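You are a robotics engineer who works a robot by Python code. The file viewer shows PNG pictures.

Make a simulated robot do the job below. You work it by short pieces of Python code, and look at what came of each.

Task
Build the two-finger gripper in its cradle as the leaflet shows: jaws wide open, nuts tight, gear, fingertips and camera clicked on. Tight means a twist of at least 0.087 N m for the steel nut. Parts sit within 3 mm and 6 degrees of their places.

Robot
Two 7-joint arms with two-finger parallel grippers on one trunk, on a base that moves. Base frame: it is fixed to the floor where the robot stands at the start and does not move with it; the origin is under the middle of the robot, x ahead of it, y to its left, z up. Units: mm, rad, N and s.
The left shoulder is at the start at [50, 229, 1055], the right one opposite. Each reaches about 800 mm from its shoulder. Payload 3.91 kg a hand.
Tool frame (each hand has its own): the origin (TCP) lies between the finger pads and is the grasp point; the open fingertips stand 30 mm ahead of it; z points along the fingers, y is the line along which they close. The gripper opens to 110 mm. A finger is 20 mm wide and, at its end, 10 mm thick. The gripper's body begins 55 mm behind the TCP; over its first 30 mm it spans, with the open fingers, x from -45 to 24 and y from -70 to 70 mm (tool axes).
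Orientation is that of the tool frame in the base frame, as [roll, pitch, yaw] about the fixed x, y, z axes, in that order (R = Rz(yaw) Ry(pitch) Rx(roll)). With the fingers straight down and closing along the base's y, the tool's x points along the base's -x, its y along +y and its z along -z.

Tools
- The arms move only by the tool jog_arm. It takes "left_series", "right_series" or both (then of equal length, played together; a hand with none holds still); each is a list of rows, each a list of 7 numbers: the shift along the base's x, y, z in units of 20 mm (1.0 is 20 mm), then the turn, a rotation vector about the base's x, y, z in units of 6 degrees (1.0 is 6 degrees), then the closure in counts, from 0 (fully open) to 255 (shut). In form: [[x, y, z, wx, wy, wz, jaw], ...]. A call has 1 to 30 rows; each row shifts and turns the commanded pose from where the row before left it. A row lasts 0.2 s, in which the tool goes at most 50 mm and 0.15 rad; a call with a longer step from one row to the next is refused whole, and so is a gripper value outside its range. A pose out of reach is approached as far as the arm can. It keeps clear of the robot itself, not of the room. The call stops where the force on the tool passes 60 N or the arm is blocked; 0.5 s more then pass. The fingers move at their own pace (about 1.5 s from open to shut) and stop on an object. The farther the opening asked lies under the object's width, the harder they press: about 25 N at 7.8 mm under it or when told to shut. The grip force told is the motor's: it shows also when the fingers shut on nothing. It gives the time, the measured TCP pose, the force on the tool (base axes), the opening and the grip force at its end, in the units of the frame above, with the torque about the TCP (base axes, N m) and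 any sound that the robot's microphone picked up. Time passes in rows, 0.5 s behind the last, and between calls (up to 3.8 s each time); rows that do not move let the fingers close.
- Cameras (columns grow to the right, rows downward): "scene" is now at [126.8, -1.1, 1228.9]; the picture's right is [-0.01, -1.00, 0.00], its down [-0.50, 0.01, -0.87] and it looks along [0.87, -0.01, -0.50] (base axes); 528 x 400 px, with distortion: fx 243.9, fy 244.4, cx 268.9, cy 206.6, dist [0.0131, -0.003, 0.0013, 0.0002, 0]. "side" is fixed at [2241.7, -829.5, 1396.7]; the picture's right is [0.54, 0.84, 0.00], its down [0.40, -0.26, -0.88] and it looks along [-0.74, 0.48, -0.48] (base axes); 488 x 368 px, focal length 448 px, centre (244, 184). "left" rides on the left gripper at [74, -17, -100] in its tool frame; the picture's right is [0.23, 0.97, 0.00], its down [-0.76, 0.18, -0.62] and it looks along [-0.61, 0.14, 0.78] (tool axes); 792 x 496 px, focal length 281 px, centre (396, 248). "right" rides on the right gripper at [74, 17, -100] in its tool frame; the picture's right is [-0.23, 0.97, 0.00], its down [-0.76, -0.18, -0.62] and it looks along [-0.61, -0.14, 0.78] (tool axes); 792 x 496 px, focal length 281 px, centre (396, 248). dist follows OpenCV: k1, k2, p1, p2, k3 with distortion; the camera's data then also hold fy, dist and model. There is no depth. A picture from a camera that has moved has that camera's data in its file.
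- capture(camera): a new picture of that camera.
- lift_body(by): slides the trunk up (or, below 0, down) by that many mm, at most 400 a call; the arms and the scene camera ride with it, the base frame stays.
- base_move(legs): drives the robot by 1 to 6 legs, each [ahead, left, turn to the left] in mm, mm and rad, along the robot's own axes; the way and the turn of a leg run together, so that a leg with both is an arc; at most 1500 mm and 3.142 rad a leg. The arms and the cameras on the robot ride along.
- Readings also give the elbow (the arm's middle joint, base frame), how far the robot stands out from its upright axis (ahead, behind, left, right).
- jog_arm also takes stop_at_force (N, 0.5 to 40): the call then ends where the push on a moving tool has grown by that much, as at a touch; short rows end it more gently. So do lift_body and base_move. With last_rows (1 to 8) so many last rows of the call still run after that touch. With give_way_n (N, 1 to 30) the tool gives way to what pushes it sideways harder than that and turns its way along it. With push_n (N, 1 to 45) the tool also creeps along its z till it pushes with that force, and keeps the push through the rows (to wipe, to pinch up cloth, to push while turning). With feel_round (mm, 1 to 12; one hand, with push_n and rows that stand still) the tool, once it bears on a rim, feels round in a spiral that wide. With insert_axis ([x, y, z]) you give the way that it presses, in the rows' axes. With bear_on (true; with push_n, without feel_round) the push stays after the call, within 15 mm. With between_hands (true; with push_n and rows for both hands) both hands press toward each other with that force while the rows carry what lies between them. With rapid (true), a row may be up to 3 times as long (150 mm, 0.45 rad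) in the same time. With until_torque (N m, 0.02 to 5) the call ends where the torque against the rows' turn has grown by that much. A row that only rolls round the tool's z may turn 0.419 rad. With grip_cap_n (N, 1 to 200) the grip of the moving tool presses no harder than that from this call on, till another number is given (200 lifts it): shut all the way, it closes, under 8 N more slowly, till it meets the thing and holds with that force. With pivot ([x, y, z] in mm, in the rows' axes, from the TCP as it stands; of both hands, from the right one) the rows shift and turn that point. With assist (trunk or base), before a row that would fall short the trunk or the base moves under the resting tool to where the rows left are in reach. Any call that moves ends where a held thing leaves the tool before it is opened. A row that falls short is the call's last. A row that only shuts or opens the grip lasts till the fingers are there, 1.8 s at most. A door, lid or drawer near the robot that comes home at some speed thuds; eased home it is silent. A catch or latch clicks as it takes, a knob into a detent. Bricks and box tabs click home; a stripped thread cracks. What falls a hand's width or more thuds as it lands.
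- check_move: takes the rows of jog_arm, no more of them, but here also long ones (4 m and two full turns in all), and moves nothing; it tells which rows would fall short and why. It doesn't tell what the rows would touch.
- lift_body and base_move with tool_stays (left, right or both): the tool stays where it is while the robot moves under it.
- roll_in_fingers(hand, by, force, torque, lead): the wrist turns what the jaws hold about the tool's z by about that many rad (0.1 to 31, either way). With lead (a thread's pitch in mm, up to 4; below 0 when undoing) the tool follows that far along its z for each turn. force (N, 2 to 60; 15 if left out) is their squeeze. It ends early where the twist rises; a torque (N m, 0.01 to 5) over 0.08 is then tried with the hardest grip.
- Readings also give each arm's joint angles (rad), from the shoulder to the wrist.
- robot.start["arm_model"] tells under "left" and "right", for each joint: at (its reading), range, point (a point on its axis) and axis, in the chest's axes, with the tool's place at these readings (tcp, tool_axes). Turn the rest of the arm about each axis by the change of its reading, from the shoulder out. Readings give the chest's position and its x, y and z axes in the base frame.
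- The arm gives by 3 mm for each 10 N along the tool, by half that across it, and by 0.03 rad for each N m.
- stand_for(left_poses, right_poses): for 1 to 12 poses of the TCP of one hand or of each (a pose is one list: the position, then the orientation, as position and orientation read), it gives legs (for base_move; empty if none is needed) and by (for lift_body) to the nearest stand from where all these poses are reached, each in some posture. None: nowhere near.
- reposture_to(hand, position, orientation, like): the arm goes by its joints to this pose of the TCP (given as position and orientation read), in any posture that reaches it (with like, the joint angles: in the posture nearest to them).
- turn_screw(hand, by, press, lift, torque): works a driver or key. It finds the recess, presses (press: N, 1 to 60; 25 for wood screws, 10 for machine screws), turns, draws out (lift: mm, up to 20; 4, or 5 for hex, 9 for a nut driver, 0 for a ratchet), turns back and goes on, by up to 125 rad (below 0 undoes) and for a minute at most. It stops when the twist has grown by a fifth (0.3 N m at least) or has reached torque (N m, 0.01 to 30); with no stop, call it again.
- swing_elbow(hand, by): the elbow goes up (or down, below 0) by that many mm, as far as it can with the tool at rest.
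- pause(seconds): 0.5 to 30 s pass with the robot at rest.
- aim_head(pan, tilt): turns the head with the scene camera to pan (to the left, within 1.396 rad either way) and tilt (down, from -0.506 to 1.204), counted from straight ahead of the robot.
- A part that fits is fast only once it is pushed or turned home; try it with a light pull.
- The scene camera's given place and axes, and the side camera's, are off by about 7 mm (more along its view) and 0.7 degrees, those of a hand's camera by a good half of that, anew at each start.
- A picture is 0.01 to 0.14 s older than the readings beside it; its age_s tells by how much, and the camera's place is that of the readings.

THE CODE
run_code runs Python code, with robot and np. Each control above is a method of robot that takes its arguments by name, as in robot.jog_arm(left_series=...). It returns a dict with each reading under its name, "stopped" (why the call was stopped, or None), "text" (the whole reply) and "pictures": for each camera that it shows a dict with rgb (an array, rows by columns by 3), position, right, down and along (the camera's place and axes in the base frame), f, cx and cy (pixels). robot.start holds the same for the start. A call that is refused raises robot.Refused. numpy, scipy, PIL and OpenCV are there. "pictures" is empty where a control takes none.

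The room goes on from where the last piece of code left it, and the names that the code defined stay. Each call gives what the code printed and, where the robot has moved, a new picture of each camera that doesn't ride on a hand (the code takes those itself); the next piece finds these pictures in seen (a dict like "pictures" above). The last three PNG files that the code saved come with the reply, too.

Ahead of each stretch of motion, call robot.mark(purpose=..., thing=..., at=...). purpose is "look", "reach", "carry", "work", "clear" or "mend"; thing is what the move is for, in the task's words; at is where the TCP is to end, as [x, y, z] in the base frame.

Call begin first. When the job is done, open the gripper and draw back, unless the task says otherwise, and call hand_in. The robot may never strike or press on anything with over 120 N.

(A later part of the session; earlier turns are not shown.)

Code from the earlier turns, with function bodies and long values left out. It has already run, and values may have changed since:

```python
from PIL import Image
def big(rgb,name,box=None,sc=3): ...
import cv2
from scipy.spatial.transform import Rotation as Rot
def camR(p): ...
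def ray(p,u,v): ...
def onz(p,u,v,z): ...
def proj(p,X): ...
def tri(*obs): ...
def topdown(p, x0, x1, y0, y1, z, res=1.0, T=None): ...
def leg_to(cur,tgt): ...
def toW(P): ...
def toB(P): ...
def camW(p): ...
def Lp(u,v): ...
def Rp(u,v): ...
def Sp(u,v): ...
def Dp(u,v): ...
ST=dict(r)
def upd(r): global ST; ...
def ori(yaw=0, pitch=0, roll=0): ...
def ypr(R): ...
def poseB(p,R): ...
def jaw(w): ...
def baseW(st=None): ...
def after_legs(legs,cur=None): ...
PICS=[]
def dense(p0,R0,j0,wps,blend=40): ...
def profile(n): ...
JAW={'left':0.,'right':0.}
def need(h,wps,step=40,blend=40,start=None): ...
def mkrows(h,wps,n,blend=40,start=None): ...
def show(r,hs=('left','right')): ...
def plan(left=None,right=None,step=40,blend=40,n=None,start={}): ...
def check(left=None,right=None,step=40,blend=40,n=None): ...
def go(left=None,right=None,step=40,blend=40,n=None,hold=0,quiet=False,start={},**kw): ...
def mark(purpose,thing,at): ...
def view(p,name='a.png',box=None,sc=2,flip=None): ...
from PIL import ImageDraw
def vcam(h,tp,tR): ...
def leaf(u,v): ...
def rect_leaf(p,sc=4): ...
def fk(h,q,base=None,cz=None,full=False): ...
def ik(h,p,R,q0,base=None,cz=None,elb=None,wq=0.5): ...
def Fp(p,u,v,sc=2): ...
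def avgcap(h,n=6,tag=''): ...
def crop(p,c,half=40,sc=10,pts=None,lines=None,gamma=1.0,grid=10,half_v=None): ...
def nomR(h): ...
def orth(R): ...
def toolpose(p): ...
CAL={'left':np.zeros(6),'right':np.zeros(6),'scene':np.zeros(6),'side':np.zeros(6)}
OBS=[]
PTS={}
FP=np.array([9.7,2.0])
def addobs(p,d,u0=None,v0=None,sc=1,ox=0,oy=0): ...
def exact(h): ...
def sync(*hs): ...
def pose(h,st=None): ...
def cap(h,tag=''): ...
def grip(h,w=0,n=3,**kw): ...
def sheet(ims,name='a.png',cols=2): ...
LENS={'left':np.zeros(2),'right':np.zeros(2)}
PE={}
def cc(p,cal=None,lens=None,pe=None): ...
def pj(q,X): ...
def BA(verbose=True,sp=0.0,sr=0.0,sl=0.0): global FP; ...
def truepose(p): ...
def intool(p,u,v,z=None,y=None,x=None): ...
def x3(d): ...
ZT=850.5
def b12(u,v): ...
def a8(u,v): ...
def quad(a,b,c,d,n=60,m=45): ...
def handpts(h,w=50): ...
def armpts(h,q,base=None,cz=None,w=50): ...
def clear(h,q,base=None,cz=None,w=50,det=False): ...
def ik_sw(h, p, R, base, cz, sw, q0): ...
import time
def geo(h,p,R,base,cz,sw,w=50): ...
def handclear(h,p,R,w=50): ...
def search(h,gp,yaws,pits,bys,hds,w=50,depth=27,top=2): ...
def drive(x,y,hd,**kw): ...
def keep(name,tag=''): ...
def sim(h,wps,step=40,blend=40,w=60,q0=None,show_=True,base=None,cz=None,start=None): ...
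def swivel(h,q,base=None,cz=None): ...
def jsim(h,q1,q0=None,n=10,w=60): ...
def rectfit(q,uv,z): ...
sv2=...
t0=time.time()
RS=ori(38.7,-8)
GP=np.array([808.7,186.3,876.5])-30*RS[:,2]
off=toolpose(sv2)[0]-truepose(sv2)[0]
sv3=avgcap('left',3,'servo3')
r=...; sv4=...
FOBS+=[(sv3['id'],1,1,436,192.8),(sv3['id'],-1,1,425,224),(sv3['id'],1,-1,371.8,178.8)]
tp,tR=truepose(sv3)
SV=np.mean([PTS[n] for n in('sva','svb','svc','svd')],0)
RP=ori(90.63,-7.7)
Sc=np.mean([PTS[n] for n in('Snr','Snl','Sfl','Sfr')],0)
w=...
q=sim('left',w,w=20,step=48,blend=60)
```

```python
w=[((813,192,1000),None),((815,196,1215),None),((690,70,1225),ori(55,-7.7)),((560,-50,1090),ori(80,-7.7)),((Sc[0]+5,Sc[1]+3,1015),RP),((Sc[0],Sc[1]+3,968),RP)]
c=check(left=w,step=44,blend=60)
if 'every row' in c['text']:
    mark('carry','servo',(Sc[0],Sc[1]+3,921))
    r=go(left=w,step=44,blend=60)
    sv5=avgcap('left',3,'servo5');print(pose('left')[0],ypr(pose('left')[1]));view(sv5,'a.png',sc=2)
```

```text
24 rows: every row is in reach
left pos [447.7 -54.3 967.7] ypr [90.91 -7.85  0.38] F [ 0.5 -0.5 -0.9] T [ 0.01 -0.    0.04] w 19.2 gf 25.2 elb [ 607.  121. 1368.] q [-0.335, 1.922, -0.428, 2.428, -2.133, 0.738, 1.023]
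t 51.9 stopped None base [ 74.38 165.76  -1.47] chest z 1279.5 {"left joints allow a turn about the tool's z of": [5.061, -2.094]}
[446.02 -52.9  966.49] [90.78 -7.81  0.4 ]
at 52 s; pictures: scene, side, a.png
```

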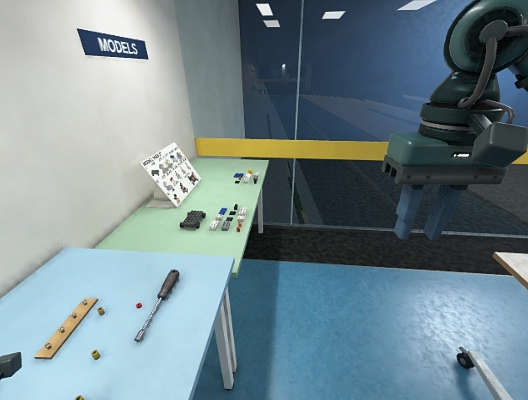

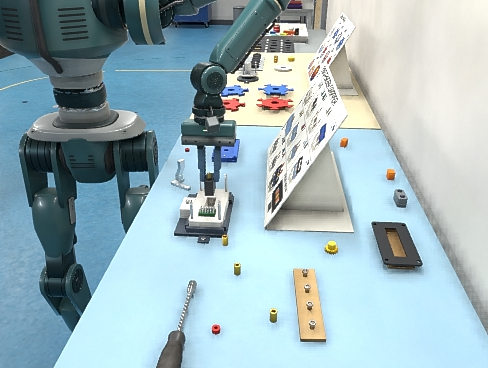

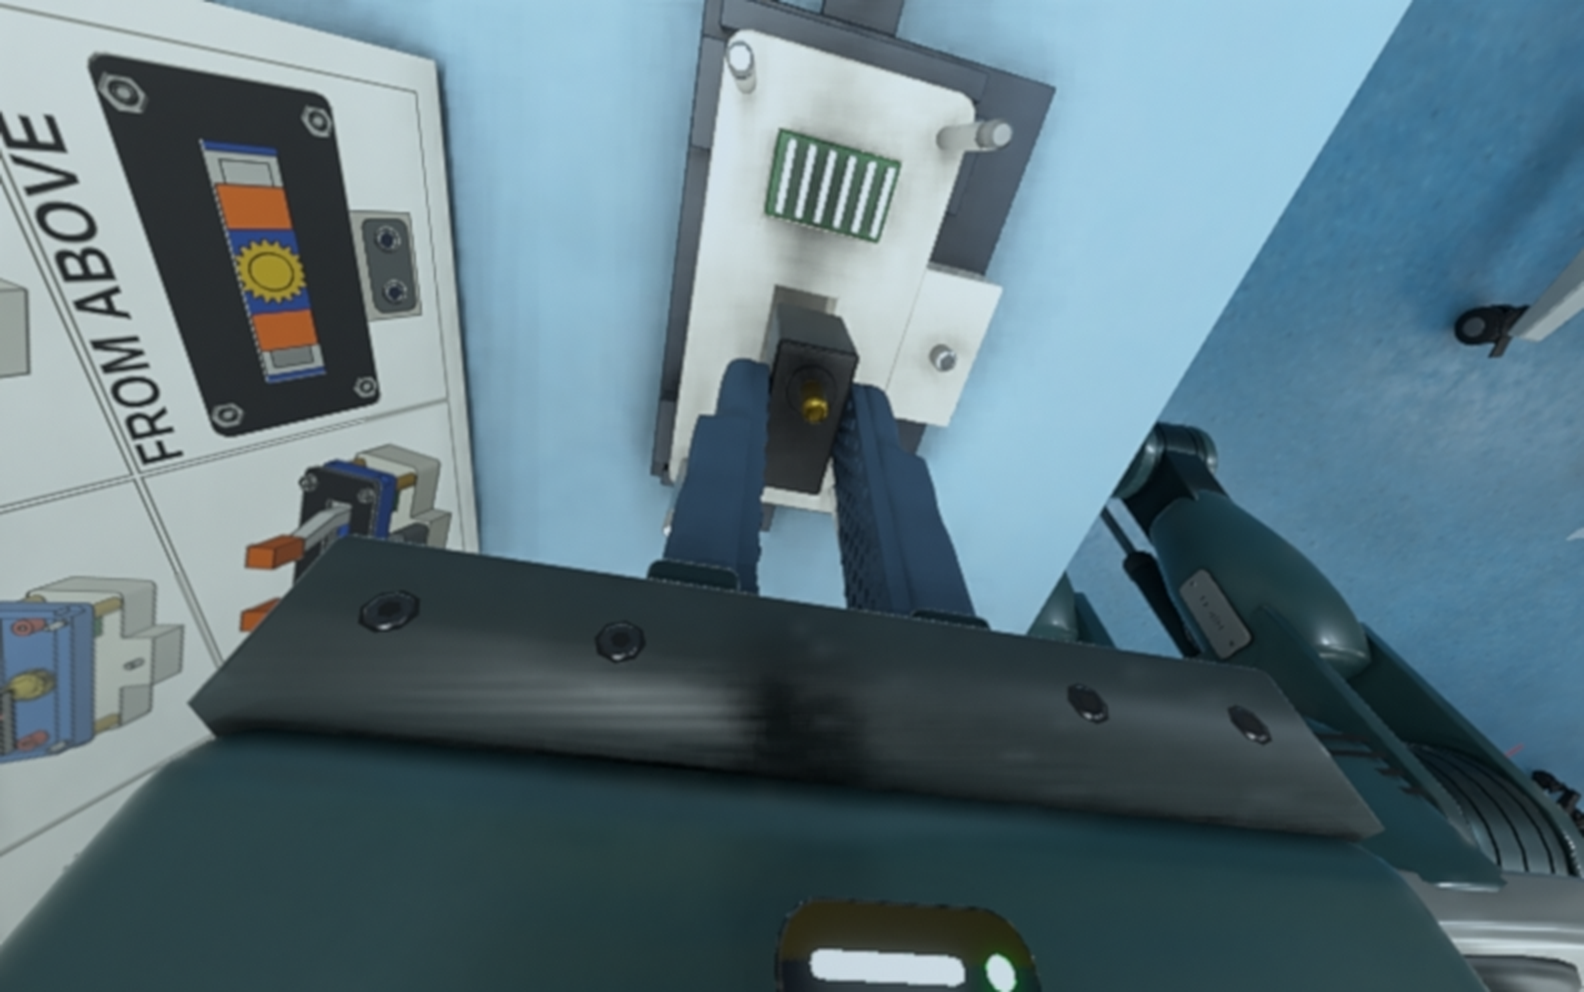

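```python
q=cc(sv5);names=['Snr','Sfr','Tnr','Tfr','peg','shnr','shnl']
sheet([crop(sv5,(440,180),70,10,half_v=45,gamma=.8,pts=pj(q,[PTS[n] for n in names])),crop(sv5,(440,50),85,9,half_v=40,pts=pj(q,[PTS[n] for n in names]))],'a.png',1)
# rectify the leaflet's FROM ABOVE panel by its four nuts
src=np.float32([[61,46],[158.5,60],[182.5,193],[113.5,207]]);k=9
dst=np.float32([[61,-29.5],[61,29.5],[-61,29.5],[-61,-29.5]])*k+np.float32([750,400])
Hh=cv2.getPerspectiveTransform(src,dst);im=Image.fromarray(cv2.warpPerspective(sv5['rgb'],Hh,(1500,1050),flags=cv2.INTER_CUBIC));d=ImageDraw.Draw(im)
for x in range(-80,81,10): d.line([(750+x*k,0),(750+x*k,20)],fill='red');d.text((752+x*k,20),str(x),fill='red');d.line([(750+x*k,396),(750+x*k,404)],fill='red')
im.save('b.png')
```

```text
at 52 s; pictures: a.png, b.png
```

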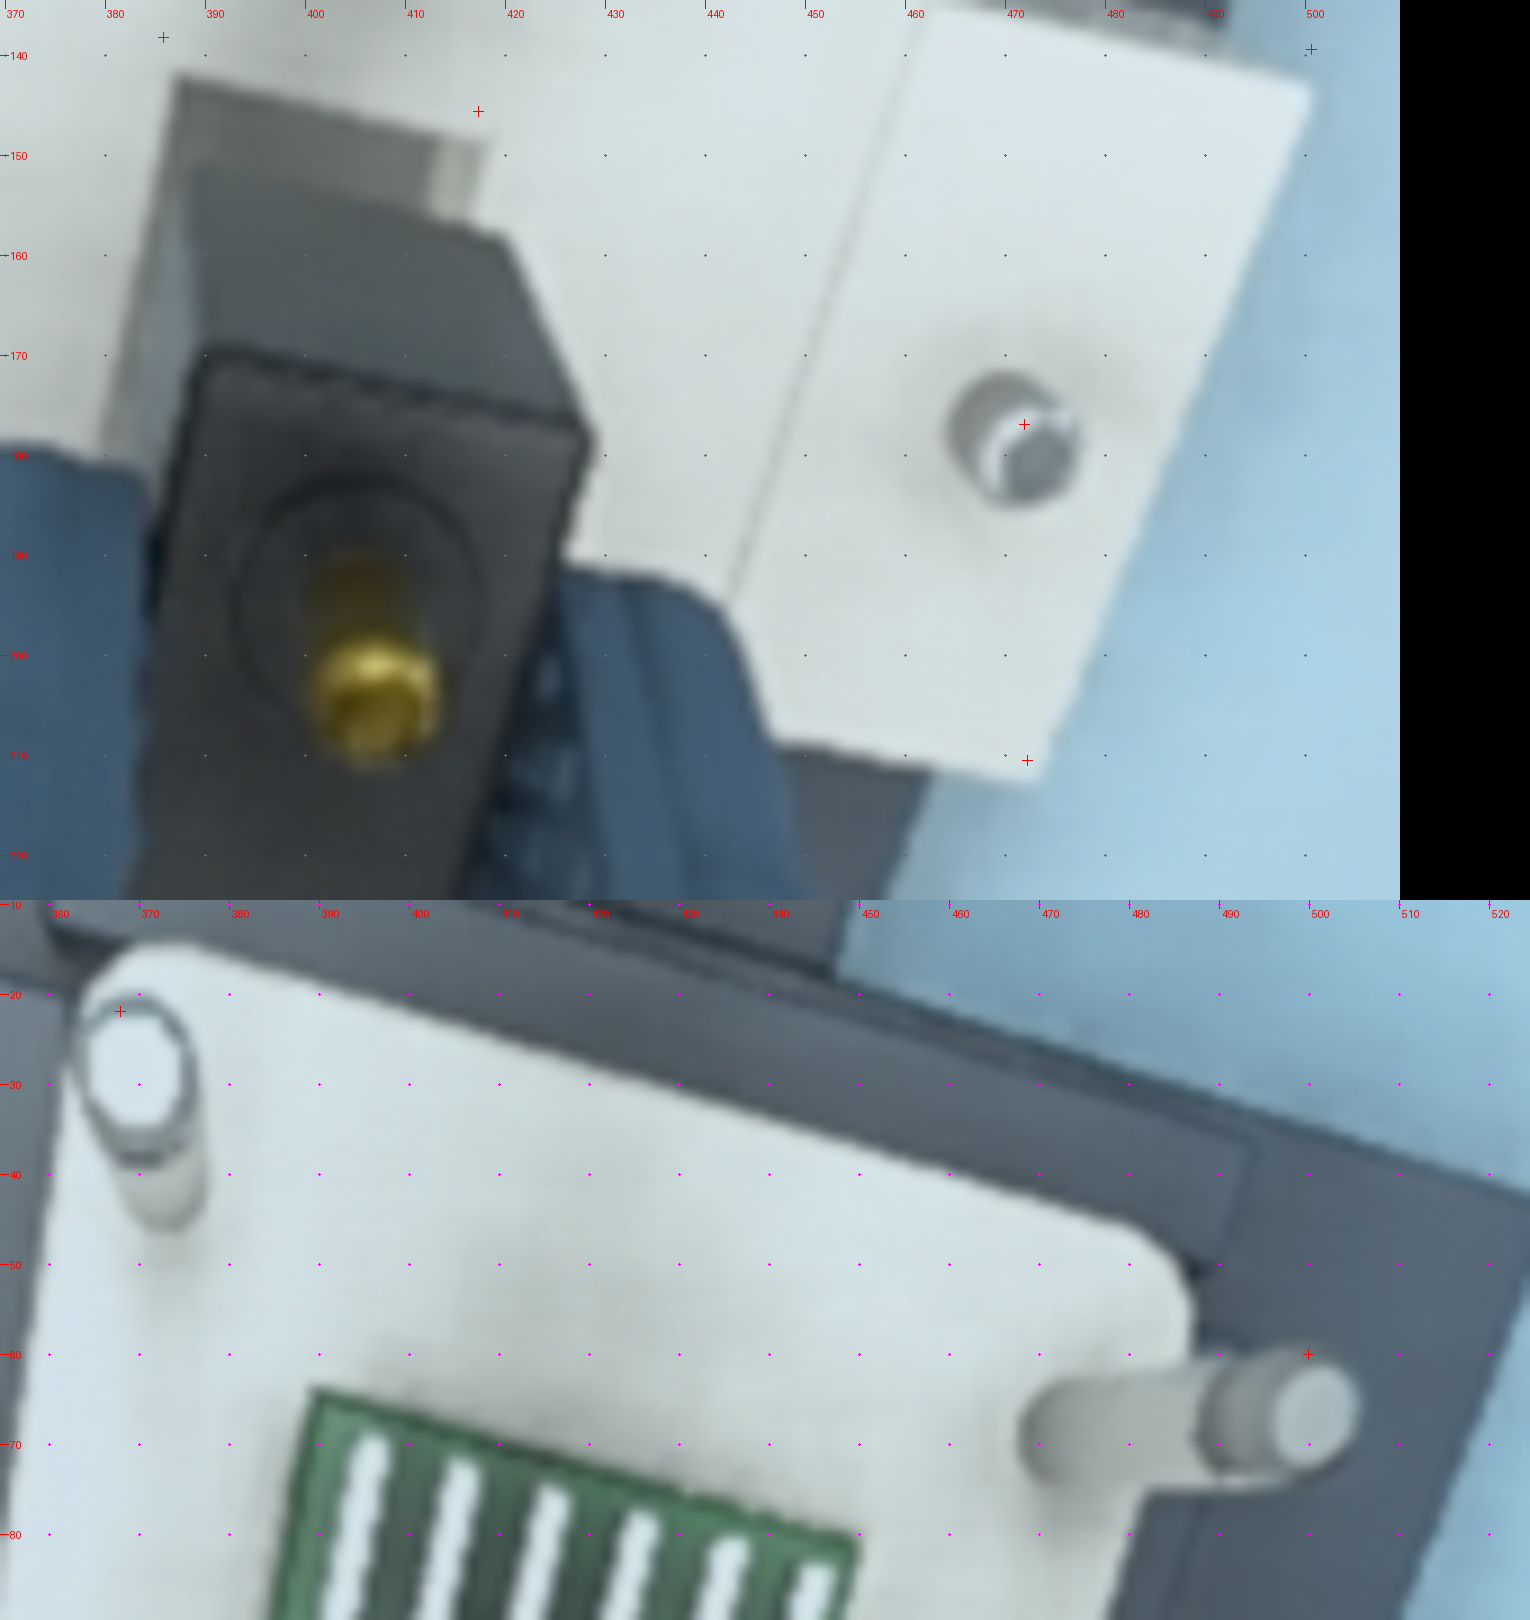

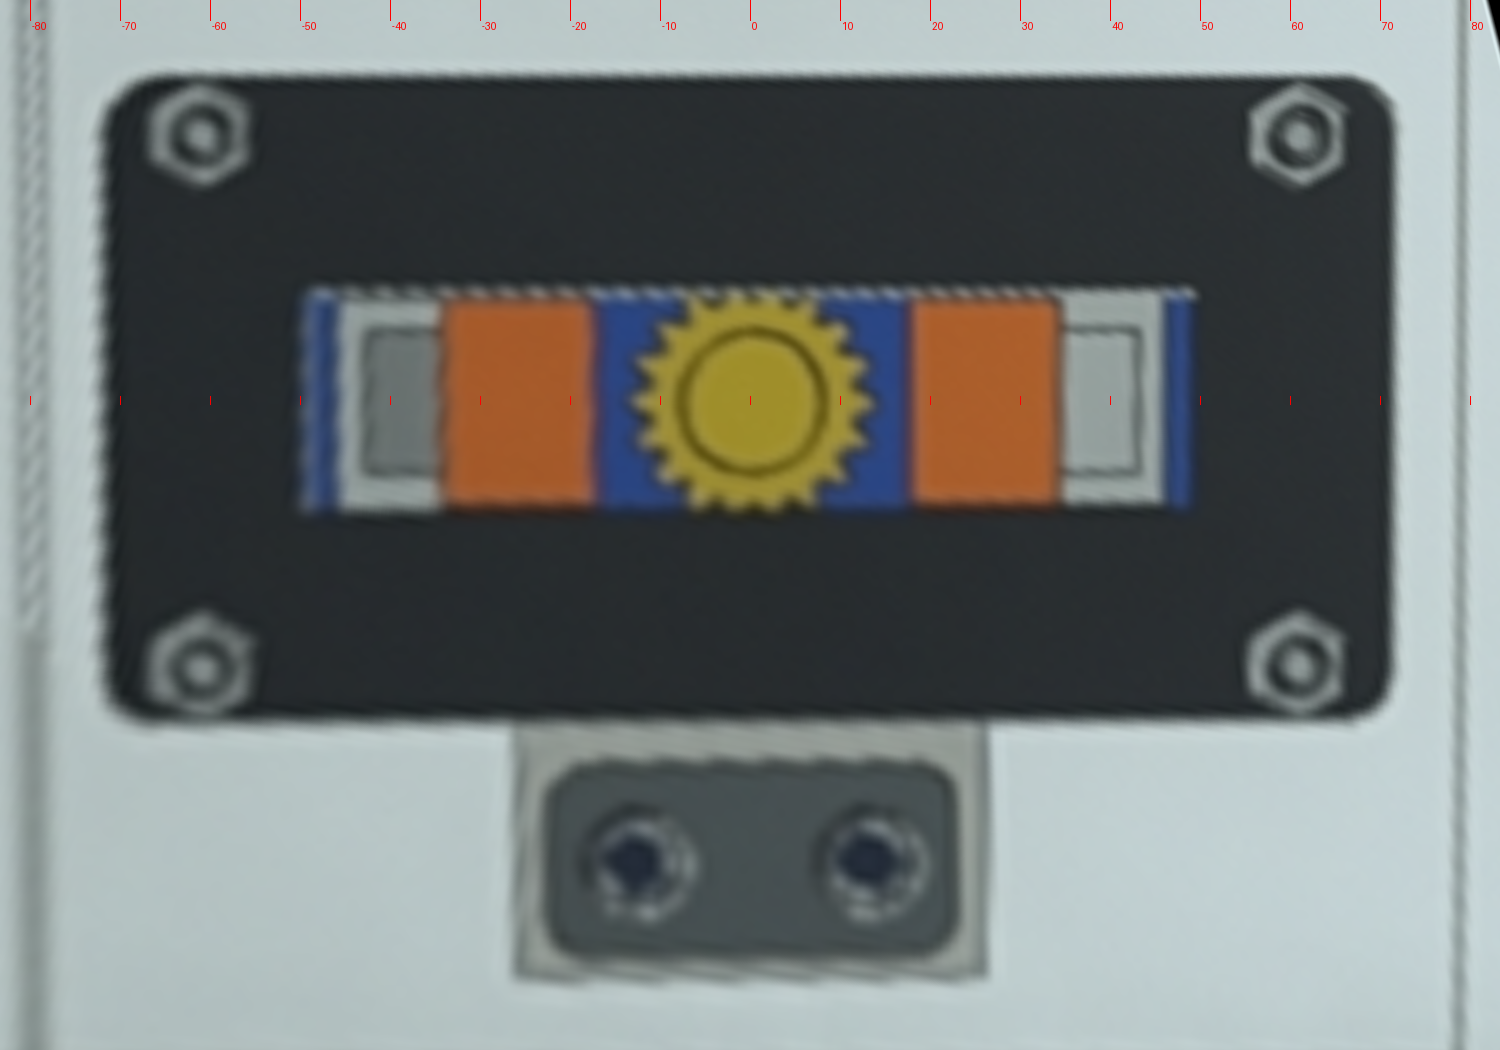

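```python
from scipy.sparse import lil_matrix
STO={};FIX={}
def standkey(p):
    b=p.get('base')
    if b is None or np.linalg.norm(b[:2])<5: return None
    for k in STO:
        if np.linalg.norm(np.array(k[:2])-b[:2])<4 and abs(k[2]-b[2])<.02: return k
    k=tuple(np.round(b,2));STO[k]=np.zeros(3);return k
def BA(verbose=True,sp=.6,sr=.12,sl=0.0,only=None):
    global FP
    from collections import Counter
    cnt=Counter(o[1] for o in OBS);names=[n for n in cnt if cnt[n]>1]
    for n in names:
        if n not in PTS: PTS[n]=tri(*[(cc(PICS[o[0]]),o[2],o[3]) for o in OBS if o[1]==n])[0]
    ids=sorted({o[0] for o in OBS if o[1] in names}|{o[0] for o in FOBS});cams=['left','right','scene','side']
    grp={i:([names.index(o[1]) for o in OBS if o[0]==i and o[1] in names],np.array([o[2:] for o in OBS if o[0]==i and o[1] in names]).reshape(-1,2)) for i in ids}
    fg={i:np.array([o[1:] for o in FOBS if o[0]==i]).reshape(-1,4) for i in ids}
    TP={i:toolpose(PICS[i]) for i in ids if len(fg[i])}
    pid=[i for i in ids if PICS[i]['cam'] in LENS];sk={i:standkey(PICS[i]) for i in pid};keys=list(STO)
    k1=30+6*len(pid);k0=k1+3*len(keys);SC=np.array([sp]*3+[sr]*3);SS=np.array([3,3,.2])
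    def unpack(x):
        pe={}
        for k,i in enumerate(pid):
            e=x[30+6*k:36+6*k]*SC
            if sk[i] is not None:
                j=keys.index(sk[i]);so=x[k1+3*j:k1+3*j+3]*SS;d=PICS[i]['tp'][:2]-np.array(sk[i][:2]);a=np.radians(so[2])
                e=e+[so[0]-a*d[1],so[1]+a*d[0],0,0,0,so[2]]
            pe[i]=e
        return {h:x[6*k:6*k+6] for k,h in enumerate(cams)},x[24:26],{'left':x[26:28]*sl,'right':x[28:30]*sl},pe,x[k0:].reshape(-1,3)
    fx=[(names.index(n),v) for n,v in FIX.items() if n in names]
    def res(x,rep=False,SP=None):
        cal,fp,lens,pe,P=unpack(x);e=[];row=0
        def add(v,cols):
            nonlocal row
            v=np.atleast_1d(v);e.append(v)
            if SP is not None: SP.append((row,len(v),cols))
            row+=len(v)
        for i in ids:
            k,uv=grp[i];ci=cams.index(PICS[i]['cam']);cc_=list(range(6*ci,6*ci+6))+[26,27,28,29]
            if len(k):
                q=cc(PICS[i],cal,lens,pe);d=pj(q,P[k])-uv
                if SP is None: add(d.ravel()/.35,None)
                else:
                    ex=list(range(30+6*pid.index(i),36+6*pid.index(i))) if i in pid else []
                    if sk.get(i) is not None: j=keys.index(sk[i]);ex+=[k1+3*j,k1+3*j+1,k1+3*j+2]
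                    for kk,dd in zip(k,d): add(dd,cc_+ex+[k0+3*kk,k0+3*kk+1,k0+3*kk+2])
                if rep and (only is None or i in only): print(' pic',i,q['cam'],q['tag'],'n',len(k),'rms',np.sqrt((d**2).mean()).round(2),'worst',names[k[np.abs(d).max(1).argmax()]],np.abs(d).max().round(1),pe.get(i,''))
            if len(fg[i]):
                q=cc(PICS[i],cal,lens,{});F=fg[i];X=np.c_[F[:,0]*fp[0],F[:,1]*(q['w']/2+fp[1]),np.full(len(F),30.)];d=pj(q,X@TP[i][1].T+TP[i][0])-F[:,2:];add(d.ravel()/.5,cc_+[24,25])
        for k,h in enumerate(cams): add(cal[h]/(np.array([3,3,3,.35,.35,.35])*(1 if h in('left','right') else 2.5)),list(range(6*k,6*k+6)))
        add((fp-[9.7,1.])/[1,1.5],[24,25])
        if SP is None: add(x[26:k0],None)
        else:
            for j in range(26,k0): add(x[j],[j])
        for j,(z,sg) in fx: add((P[j][2]-z)/sg,[k0+3*j+2])
        return np.concatenate(e)
    x0=np.concatenate([CAL[h] for h in cams]+[FP,np.zeros(k0-26)]+[PTS[n] for n in names])
    SP=[];m=len(res(x0,False,SP));S=np.zeros((m,len(x0)),bool)
    for r0,n,cols in SP: S[r0:r0+n,cols]=True
    from scipy.optimize._numdiff import approx_derivative,group_columns
    from scipy.sparse import csr_matrix
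    Ss=csr_matrix(S);g=group_columns(Ss);x=x0
    for it in range(6):
        f=res(x);J=approx_derivative(res,x,method='2-point',abs_step=1e-4,f0=f,sparsity=(Ss,g)).toarray();wt=(1+(f/2.5)**2)**-.25
        Jw=J*wt[:,None];Hs=Jw.T@Jw+1e-6*np.eye(len(x));dx=-np.linalg.solve(Hs,Jw.T@(f*wt));x=x+dx
        if np.abs(dx).max()<.02: break
    cal,FP,lens,pe,P=unpack(x);CAL.update(cal);LENS.update(lens);PE.clear();PE.update(pe)
    for j,k in enumerate(keys): STO[k]=x[k1+3*j:k1+3*j+3]*SS
    for k,n in enumerate(names): PTS[n]=P[k]
    if verbose:
        f=res(x,True);sd=np.sqrt(np.diag(np.linalg.inv(Hs)))
        for k,h in enumerate(cams[:2]): print(h,CAL[h],'+-',sd[6*k:6*k+6],LENS[h])
        print('FP',FP,'cost',(f**2).sum().round(1),'stands',list(STO.values()))
addobs(sv5,dict(Sfr=(172,70),Snr=(487,141),peg=(1037,459),shnr=(1314,84),shnl=(1038,787)),370,135,10)
addobs(sv5,dict(Tfr=(132,1067),Tnr=(1312,1416)),355,10,9,0,900)
t0=time.time();BA(True);print(time.time()-t0)
for n in 'Snr Snl Sfr Sfl Gnr Gnl shnr shnl Tnr Tnl Tfr Tfl peg scR scL gb1 gb2 sva svb svc svd svs sve svf'.split(): print(n,PTS[n])
```

```text
pic 0 left first n 18 rms 0.24 worst earLf 0.7 [ 0.02 -0.2   0.01 -0.06 -0.    0.09]
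 pic 3 right start2 n 26 rms 0.21 worst sp2 0.5 [ 0.17 -0.34 -0.63 -0.07 -0.02 -0.09]
 pic 5 right green1 n 10 rms 0.21 worst gb1 0.4 [-0.07 -0.39  0.12 -0.04  0.    0.01]
 pic 6 right green2 n 5 rms 0.15 worst gb1 0.3 [ 0.07  0.01  0.49  0.02 -0.01 -0.02]
 pic 8 right green4 n 19 rms 0.19 worst Gnr 0.8 [-0.4   0.75 -0.36  0.1   0.08 -0.03]
 pic 9 right green5 n 5 rms 0.15 worst Gnr 0.2 [ 0.21  0.38  0.38  0.02 -0.04  0.  ]
 pic 11 side side0 n 21 rms 0.28 worst Sfl 0.7 
 pic 13 scene scene1 n 19 rms 0.31 worst Gfl 1.0 
 pic 17 left servo1 n 11 rms 0.11 worst svc 0.2 [ 0.55 -1.31  0.16  0.13  0.08  0.08]
 pic 18 left servo2 n 13 rms 0.1 worst svs 0.2 [ 1.41 -1.62 -0.16 -0.03 -0.02  0.01]
 pic 19 left servo3 n 7 rms 0.09 worst svs 0.2 [ 0.77 -2.41 -0.04 -0.01 -0.01 -0.02]
 pic 21 left servo5 n 7 rms 0.19 worst peg 0.4 [ 1.19 -2.01  0.01  0.04 -0.05 -0.02]
left [-1.94  0.25  2.52 -0.66 -0.11  0.27] +- [0.34 0.37 0.5  0.14 0.12 0.09] [0. 0.]
right [-0.78 -1.18  3.    0.12 -0.14  0.05] +- [0.29 0.36 0.49 0.13 0.1  0.08] [0. 0.]
FP [9.53 1.15] cost 174.6 stands [array([ 0.96, -1.98,  0.01])]
0.43619298934936523
Snr [436.36 -76.89 882.19]
Snl [435.99 -35.52 882.05]
Sfr [457.53 -76.65 881.97]
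Sfl [456.7  -35.58 882.45]
Gnr [ 428.78 -118.93  882.13]
Gnl [428.72 -95.81 882.17]
shnr [383.46 -92.87 881.23]
shnl [382.56 -40.68 880.89]
Tnr [ 417.8  -127.47  927.75]
Tnl [416.42  -4.97 926.56]
Tfr [ 476.59 -127.03  926.85]
Tfl [475.36  -4.71 927.29]
peg [395.56 -66.81 889.41]
scR [ 447.45 -162.52  857.9 ]
scL [445.81  30.18 857.17]
gb1 [ 352.03 -370.24  848.58]
gb2 [ 371.34 -360.43  850.38]
sva [801.29 166.26 880.84]
svb [788.32 180.93 883.83]
svc [819.16 205.4  885.49]
svd [831.21 189.98 886.01]
svs [801.66 178.29 904.04]
sve [800.95 165.65 846.52]
svf [788.98 180.95 844.71]
at 52 s; pictures: none, as the robot has not moved
```

```python
ZT=849.8
tp,tR=truepose(sv3);tp=tp+(toolpose(sv4)[0]-toolpose(sv3)[0])
def held(p,u,v,z,tp,tR):
    # tool-frame point seen at (u,v) that lay at height z when the tool was at (tp,tR)
    t0,R0=toolpose(p);o,d=ray(cc(p,pe={}),u,v);o=R0.T@(o-t0);d=R0.T@d
    ow=tp+tR@o;dw=tR@d;return o+d*(z-ow[2])/dw[2]
f10=lambda x,y:(370+x/10-.5,135+y/10-.5)
e_=held(sv5,388.3,150.7,ZT,tp,tR);f_=held(sv5,*f10(508,235),ZT,tp,tR);a_=held(sv5,*f10(197,343),885.8,tp,tR);b_=held(sv5,*f10(598,422),885.8,tp,tR)
print(e_,f_,a_,b_);t5,R5=truepose(sv5)
print('world now',[ (t5+R5@v).round(2) for v in(e_,f_,a_,b_)])
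upT=tR.T@np.array([0,0,1.]);print('servo up in world',R5@upT, ypr(tR))
print('top c,d at grasp',[onz(cc(sv3),u,v,885.8) for u,v in[(389.3,168),(429.6,176.6),(409.3,246.7),(374,240.5)]],[onz(cc(sv3),u,v,ZT) for u,v in[(388.5,150.2),(420,157.2)]])
Sc=np.mean([PTS[n] for n in('Snr','Snl','Sfl','Sfr')],0);CY=np.degrees(np.arctan2(*( (PTS['Tnr']+PTS['Tfr']-PTS['Tnl']-PTS['Tfl'])[:2]*[1,-1] )));print(Sc,CY)
```

```text
[13.85 -9.81 61.21] [13.83  9.24 61.18] [18.63 -9.67 25.53] [19.01  9.63 25.55]
world now [array([456.94, -76.79, 907.68]), array([437.89, -77.  , 907.81]), array([457.01, -76.69, 943.68]), array([437.71, -77.32, 943.82])]
servo up in world [0.01 0.   1.  ] [38.86 -7.75 -0.08]
top c,d at grasp [array([800.45, 165.16, 885.8 ]), array([788.16, 180.27, 885.8 ]), array([818.95, 205.25, 885.8 ]), array([831.25, 190.13, 885.8 ])] [array([800.51, 165.08, 849.8 ]), array([788.7 , 179.59, 849.8 ])]
[446.64 -56.16 882.17] 0.6112972290934421
at 52 s; pictures: none, as the robot has not moved
```

```python
def Rz(d): return Rot.from_euler('z',d,degrees=True).as_matrix()
def target(ot,oR,pw,Rw):
    # tool pose that puts an object (origin ot, axes oR in the tool frame) at pw,Rw
    R=Rw@oR.T;return np.array(pw,float)-R@ot,R
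def cmd_for(p,tp_,tR_):
    # turn a wanted true pose into the pose as the robot reads it, by picture p
    a,Ra=toolpose(p);b,Rb=truepose(p);return tp_+(a-b),Ra@Rb.T@tR_
oR=tR.T@Rz(ypr(tR)[0]);ot=(e_+f_)/2+oR@np.array([19.8,0,0]);print(ot)
T=cmd_for(sv5,*target(ot,oR,[Sc[0],Sc[1],884.5],Rz(90.6)));print(T[0],ypr(T[1]))
r=go(left=[T],step=12)
sv6=avgcap('left',3,'servo6');print(pose('left')[0],ypr(pose('left')[1]))
def guess(p,ref):
    PE[p['id']]=PE[ref['id']].copy();return cc(p)
q=guess(sv6,sv5)
sheet([crop(sv6,(445,190),75,10,half_v=50,gamma=.8,pts=pj(q,[PTS[n] for n in names])),crop(sv6,(445,60),95,8,half_v=45,pts=pj(q,[PTS[n] for n in names]))],'a.png',1)
```

```text
[-5.78 -0.29 58.52]
[445.07 -51.99 943.26] [90.63 -7.79 -0.02]
left pos [447.1 -51.5 945. ] ypr [90.85 -7.85 -0.03] F [ 0.4  0.1 -0.7] T [ 0.01  0.02 -0.02] w 19.2 gf 24.5 elb [ 613.  123. 1330.] q [-0.407, 1.803, -0.384, 2.393, -2.217, 0.812, 1.016]
t 52.7 stopped None base [ 74.38 165.76  -1.47] chest z 1279.7 {"left joints allow a turn about the tool's z of": [5.061, -2.094]}
[446.22 -51.57 945.62] [90.73 -7.65 -0.07]
at 53 s; pictures: scene, side, a.png
```

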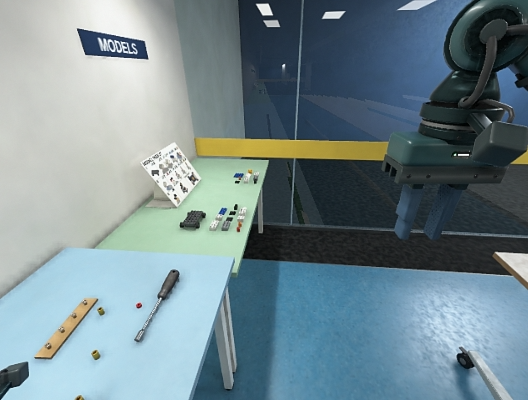

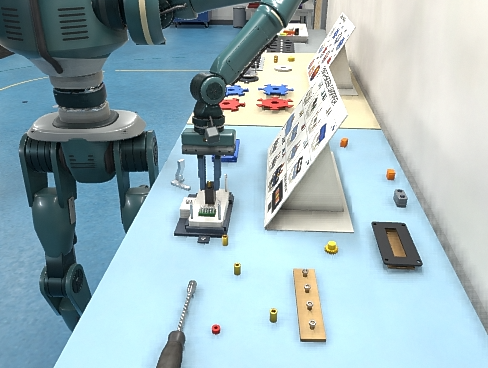

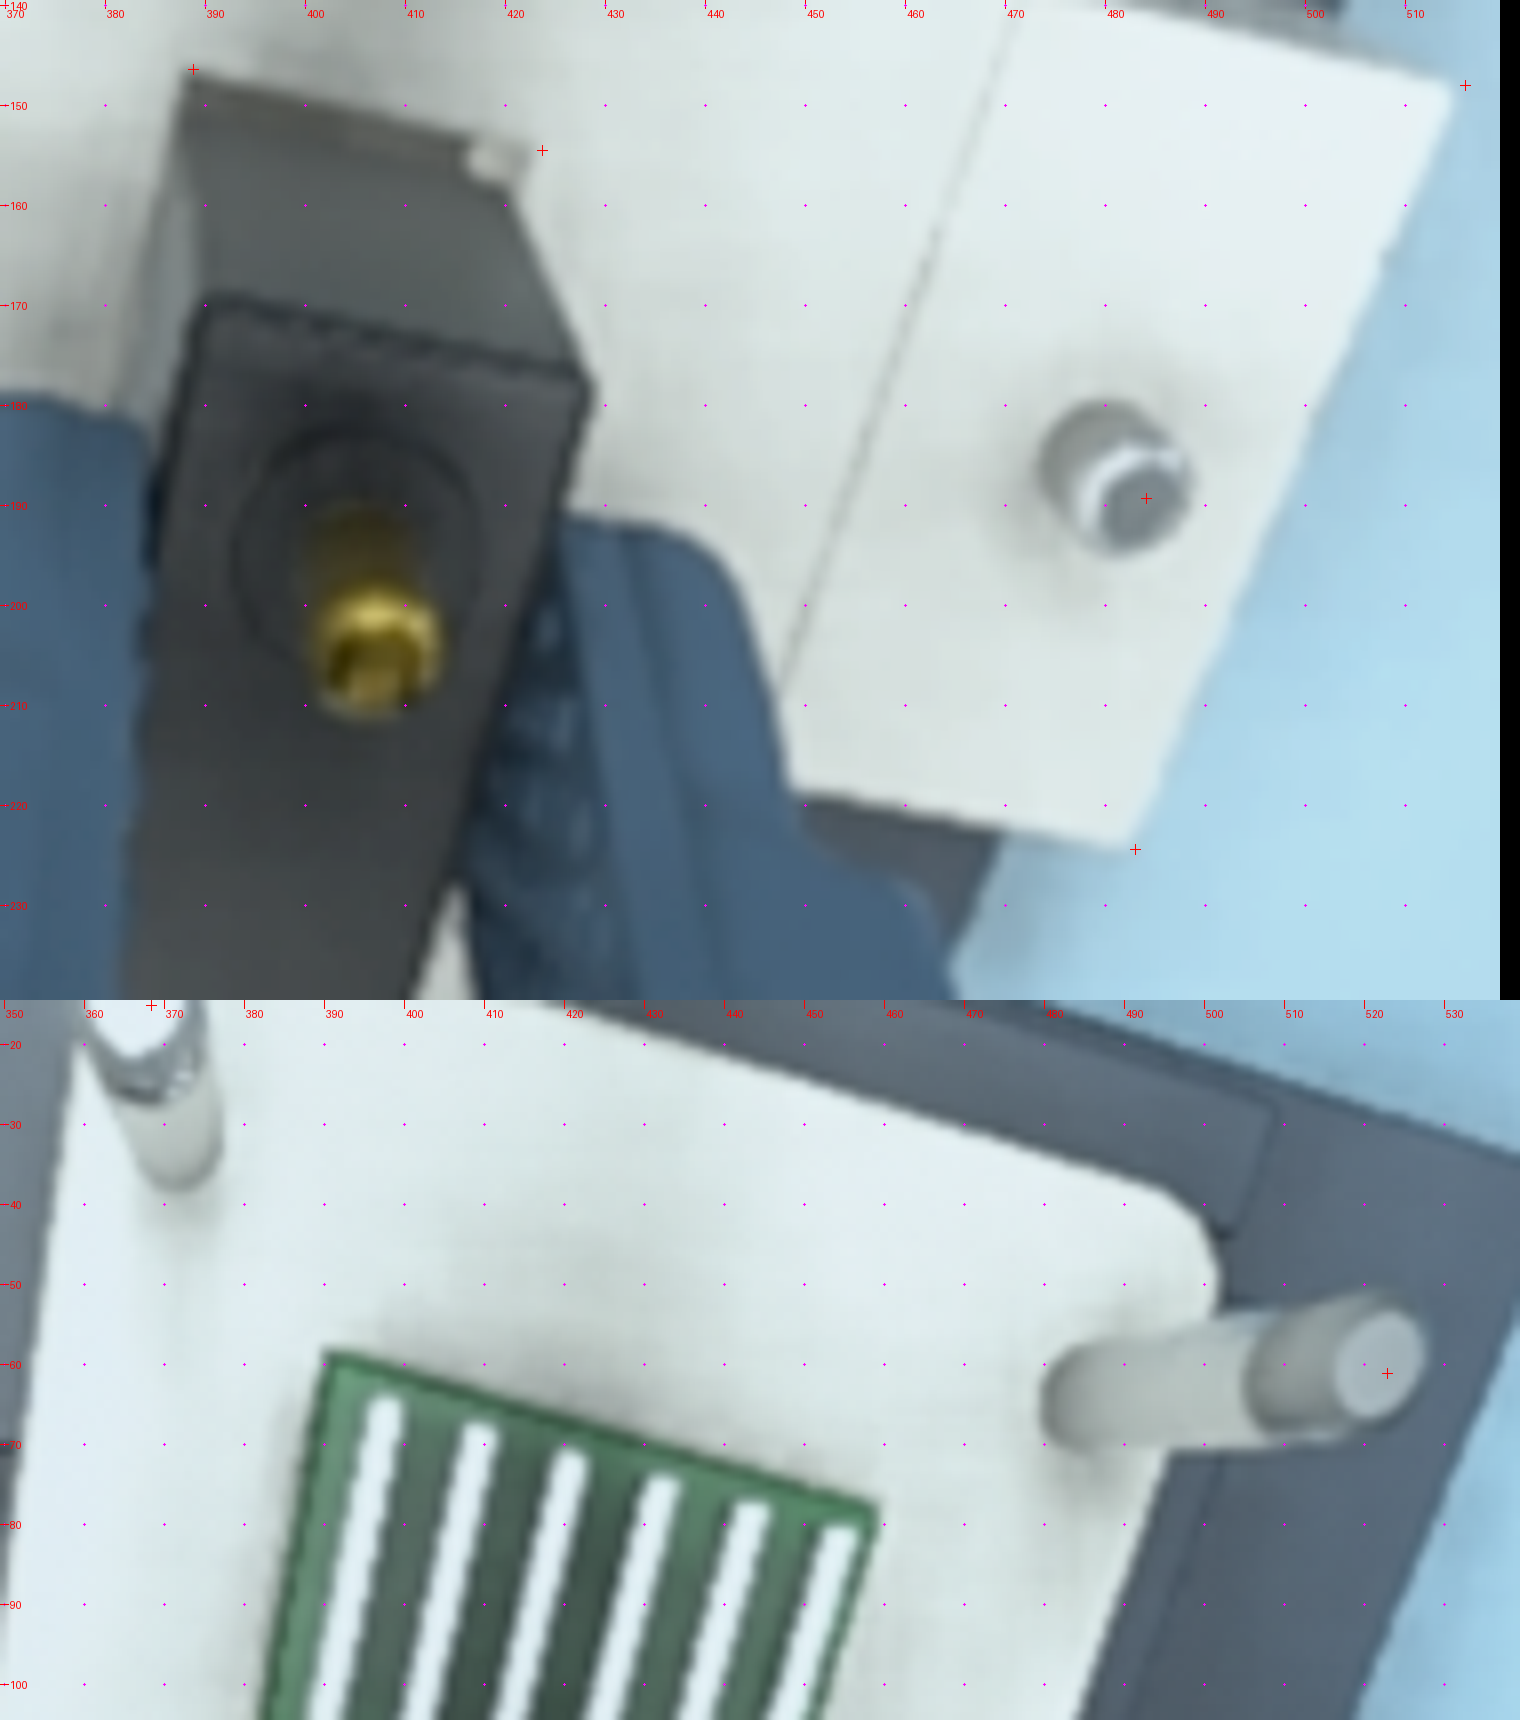

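```python
addobs(sv6,dict(Sfr=(183,68),Snr=(533,147),peg=(1137,505),shnr=(1458,85),shnl=(1126,853)),370,140,10)
addobs(sv6,dict(Tnr=(1378,1364)),350,15,8,0,1000)
BA(True,only=[sv5['id'],sv6['id']])
t6,R6=truepose(sv6);print('servo bottom now',t6+R6@ot,'pocket',np.mean([PTS[n] for n in('Snr','Snl','Sfl','Sfr')],0))
Sc=np.mean([PTS[n] for n in('Snr','Snl','Sfl','Sfr')],0);d=Sc-(t6+R6@ot);p0=pose('left')[0]
r=go(left=[(p0+[d[0],d[1],-2],None),(p0+[d[0],d[1],d[2]-22],None)],step=5,blend=1,stop_at_force=5)
sv7=avgcap('left',2,'servo7');print(pose('left')[0])
sheet([crop(sv7,(445,190),75,8,half_v=50,gamma=.8)],'a.png',1)
```

```text
pic 21 left servo5 n 7 rms 0.22 worst Tnr 0.5 [ 1.1  -2.01  0.18  0.06 -0.04 -0.01]
 pic 22 left servo6 n 6 rms 0.14 worst peg 0.4 [ 0.35 -1.86 -0.37 -0.03 -0.03  0.05]
left [-1.91  0.3   2.59 -0.64 -0.12  0.25] +- [0.34 0.36 0.5  0.13 0.12 0.09] [0. 0.]
right [-0.8  -1.11  2.98  0.14 -0.13  0.05] +- [0.29 0.35 0.49 0.13 0.1  0.08] [0. 0.]
FP [9.53 1.15] cost 179.1 stands [array([ 0.55, -2.07,  0.03])]
servo bottom now [446.99 -55.52 886.48] pocket [446.55 -56.16 882.38]
left pos [445.7 -53.7 920.5] ypr [90.73 -7.79 -0.03] F [ 1.3 -0.4  0.2] T [ 0.04 -0.02 -0.02] w 19.2 gf 24.6 elb [ 620.  148. 1284.] q [-0.469, 1.635, -0.318, 2.34, -2.272, 0.906, 0.937]
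t 54.9 stopped stopped in row 8 (left hand): the force on the tool changed by as much as was asked; the commanded pose now lies on the row's line, as far along as the tool got base [ 74.38 165.76  -1.47] chest z 1279.6 {"left joints allow a turn about the tool's z of": [4.887, -2.094], 'stopped in row 8 (left hand)': "the force on the tool changed by as much as was asked; the commanded pose now lies on the row's line, as far along as the tool got"}
[444.26 -52.2  921.13]
at 55 s; pictures: scene, side, a.png
```

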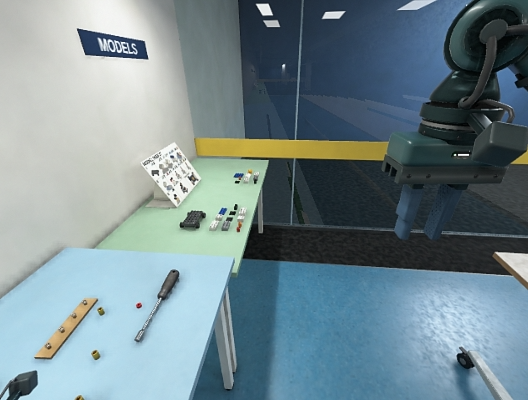

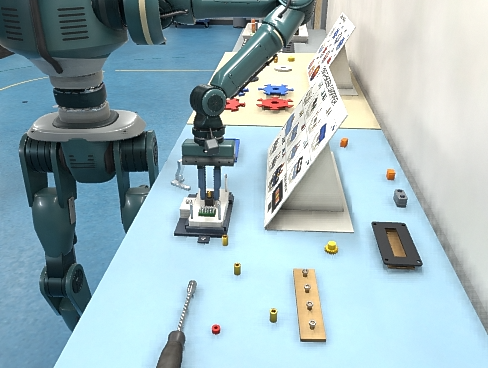

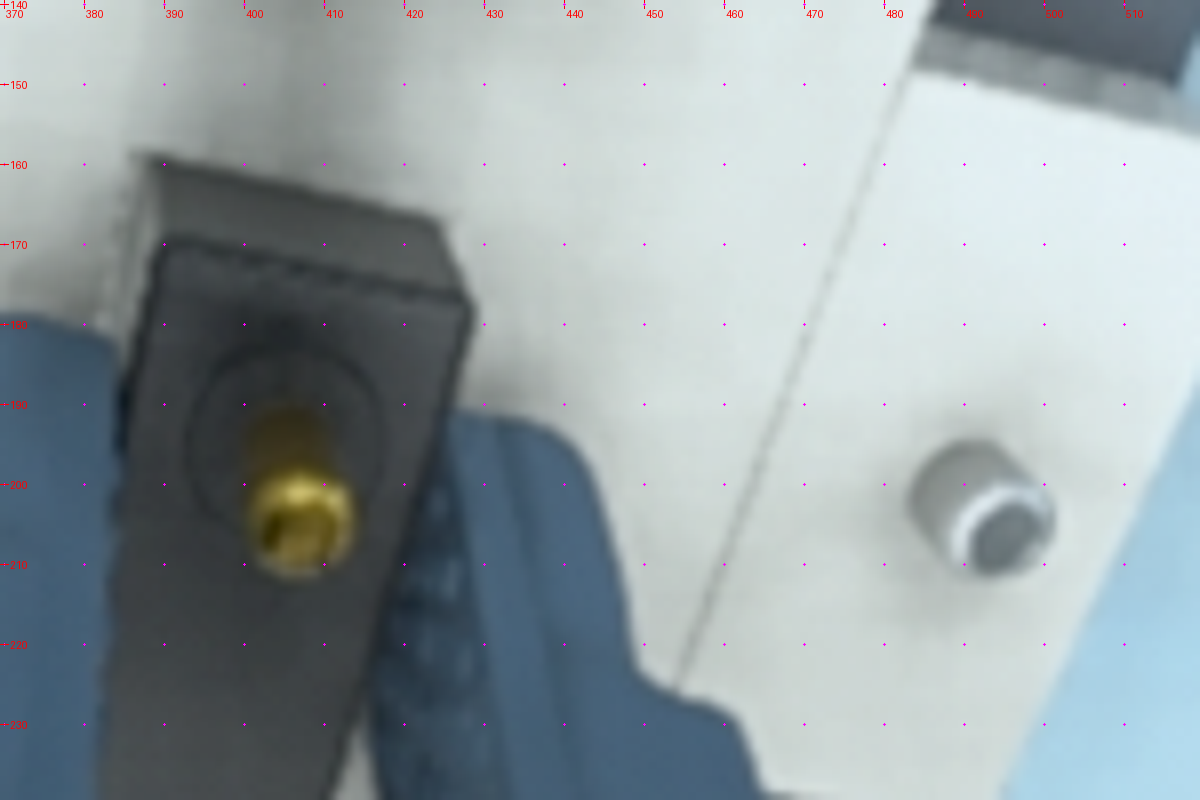

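```python
SP4=PTS['sp4']-[0.55,-2.07,0];print(PTS['sp4'],SP4)
R4=ori(50)
p0=pose('left')[0]
w=[(p0+[0,0,60],None,27),((550,30,1000),ori(85,-4),27),((560,330,1000),ori(65),27),((660,440,990),R4,27),((SP4[0],SP4[1],975),R4,27),((SP4[0],SP4[1],945),R4,27)]
JAW['left']=jaw(27)
q=sim('left',w,w=27,step=44,blend=60);check(left=w,step=44,blend=60);JAW['left']=255.
```

```text
[735.85 433.48 870.24] [735.3  435.55 870.24]
0 [444. -52. 932.] [-0.45  1.69 -0.34  2.37 -2.25  0.88  0.97] 0.0 [108.0, 151.0, 266.0] [ 617.  141. 1300.]
1 [444. -52. 952.] [-0.37  1.81 -0.39  2.41 -2.2   0.82  1.01] 0.0 [118.0, 176.0, 270.0] [ 613.  129. 1335.]
2 [451. -47. 976.] [-0.27  1.97 -0.5   2.45 -2.12  0.71  1.01] 0.0 [124.0, 204.0, 283.0] [ 600.  123. 1381.]
3 [479. -25. 987.] [-0.19  2.14 -0.68  2.44 -2.06  0.5   0.91] 0.0 [105.0, 192.0, 305.0] [ 578.  122. 1431.]
4 [511.   0. 993.] [-0.23  2.3  -0.83  2.4  -2.    0.27  0.77] 0.0 [80.0, 166.0, 329.0] [ 554.  108. 1466.]
5 [536.  30. 997.] [-0.29  2.4  -0.96  2.38 -2.02  0.08  0.7 ] 0.0 [60.0, 147.0, 318.0] [ 536.   90. 1484.]
6 [ 549.   65. 1000.] [-0.24  2.4  -1.12  2.37 -2.1   0.01  0.62] 0.0 [48.0, 135.0, 303.0] [ 534.  101. 1489.]
7 [ 553.  106. 1000.] [-0.12  2.38 -1.32  2.38 -2.2   0.    0.53] 0.0 [44.0, 132.0, 298.0] [ 536.  133. 1489.]
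8 [ 554.  148. 1000.] [ 0.01  2.38 -1.53  2.38 -2.29 -0.01  0.42] 0.0 [41.0, 130.0, 295.0] [ 535.  163. 1490.]
9 [ 555.  189. 1000.] [ 0.11  2.38 -1.73  2.36 -2.38 -0.05  0.32] 0.0 [38.0, 128.0, 293.0] [ 531.  189. 1489.]
10 [ 557.  231. 1000.] [ 0.2   2.39 -1.92  2.31 -2.46 -0.09  0.22] 0.0 [36.0, 126.0, 291.0] [ 526.  211. 1488.]
11 [ 558.  273. 1000.] [ 0.28  2.4  -2.08  2.25 -2.53 -0.15  0.12] 0.0 [33.0, 125.0, 289.0] [ 521.  232. 1485.]
12 [565. 312. 999.] [ 0.35  2.4  -2.21  2.16 -2.59 -0.22  0.04] 0.0 [29.0, 118.0, 282.0] [ 519.  247. 1479.]
13 [581. 348. 998.] [ 0.4   2.37 -2.31  2.03 -2.64 -0.31 -0.01] 0.0 [30.0, 108.0, 266.0] [ 523.  258. 1469.]
14 [606. 380. 995.] [ 0.46  2.32 -2.39  1.87 -2.68 -0.41 -0.05] 0.0 [23.0, 98.0, 241.0] [ 532.  266. 1453.]
15 [634. 411. 993.] [ 0.54  2.27 -2.48  1.69 -2.71 -0.52 -0.08] 0.0 [26.0, 96.0, 213.0] [ 541.  275. 1434.]
16 [665. 433. 988.] [ 0.64  2.22 -2.56  1.5  -2.79 -0.62 -0.05] 0.0 [43.0, 97.0, 182.0] [ 547.  286. 1412.]
17 [703. 437. 981.] [ 0.69  2.16 -2.56  1.36 -2.85 -0.66  0.05] 7.5 [31.0, 83.0, 146.0] [ 558.  283. 1395.]
18 [731. 436. 973.] [ 0.7   2.1  -2.56  1.28 -2.85 -0.68  0.1 ] 15.0 [9.0, 72.0, 122.0] [ 568.  274. 1382.]
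19 [735. 436. 955.] [ 0.7   2.07 -2.56  1.29 -2.85 -0.63  0.12] 23.4 [-2.0, 58.0, 120.0] [ 572.  270. 1375.]
20 [735. 436. 945.] [ 0.71  2.06 -2.56  1.3  -2.85 -0.59  0.13] 28.2 [-7.0, 50.0, 122.0] [ 575.  268. 1372.]
21 rows: every row is in reach
at 55 s; pictures: scene, side
```

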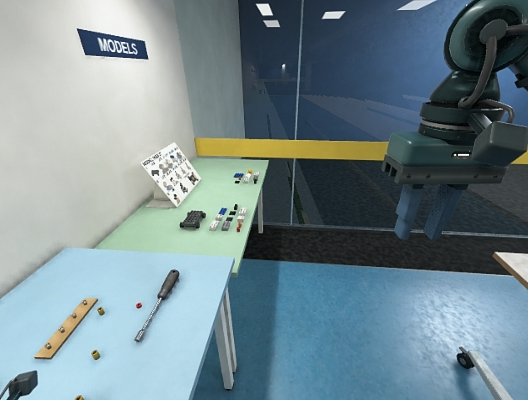

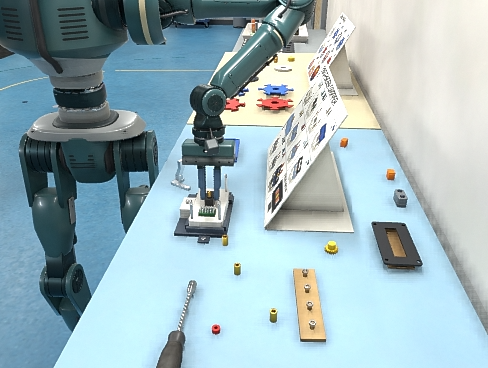

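```python
mark('clear','servo',(480,-50,990))
r=grip('left',28,2);sync('left');p0=pose('left')[0]
w=[(p0+[0,0,45],None,28),((480,-55,990),ori(75,-4),28)]
c=check(left=w,step=30,blend=20)
if 'every row' in c['text']:
    r=go(left=w,step=30,blend=20)
    sv8=cap('left','after servo');view(sv8,'a.png',sc=1.5)
    mark('reach','brass spacer',(736,433,892))
    r=drive(115,60,-5)
```

```text
left pos [445.7 -53.7 920.5] ypr [90.73 -7.79 -0.03] F [-0.2 -0.1  0. ] T [-0.06  0.01  0.02] w 28.0 gf 0.0 elb [ 614.  145. 1285.] q [-0.469, 1.637, -0.319, 2.34, -2.272, 0.906, 0.937]
t 55.6 stopped None base [ 74.38 165.76  -1.47] chest z 1279.7 {'left_mean force': [0.02, -0.07, 0.11], 'right_mean force': [-0.07, -0.05, 0.1], "left joints allow a turn about the tool's z of": [4.887, -2.094]}
7 rows: every row is in reach
left pos [483.  -55.5 989.1] ypr [74.98 -3.67 -0.21] F [-0.5  0.1 -0.1] T [-0.01 -0.04  0.  ] w 28.0 gf 0.0 elb [ 572.   92. 1432.] q [-0.339, 2.169, -0.469, 2.344, -1.765, 0.524, 0.489]
t 57.4 stopped None base [ 74.38 165.76  -1.47] chest z 1279.7 {"left joints allow a turn about the tool's z of": [4.014, -2.618]}
left pos [417.2 411.1 989.1] ypr [152.96  -3.84  -0.15] F [0.  0.1 0.7] T [ 0.01 -0.   -0.04] w 28.0 gf 0.1 elb [ 289.  534. 1431.] q [-0.337, 2.169, -0.469, 2.346, -1.766, 0.525, 0.492]
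right pos [ 488.6 -183.5 1285.3] ypr [-6.56 -0.29 -0.03] F [ 0.9 -0.2 -0.1] T [ 0.02 -0.04  0.  ] w 28.8 gf 0.0 elb [ 299. -405. 1412.] q [2.215, 0.817, -1.744, 1.838, -1.065, 1.751, -2.108]
t 61.3 stopped None base [117.05  54.42  -0.11] chest z 1278.4 {}
[447.0, 295.0, 562.0, 507.0]
at 61 s; pictures: scene, side, a.png
```

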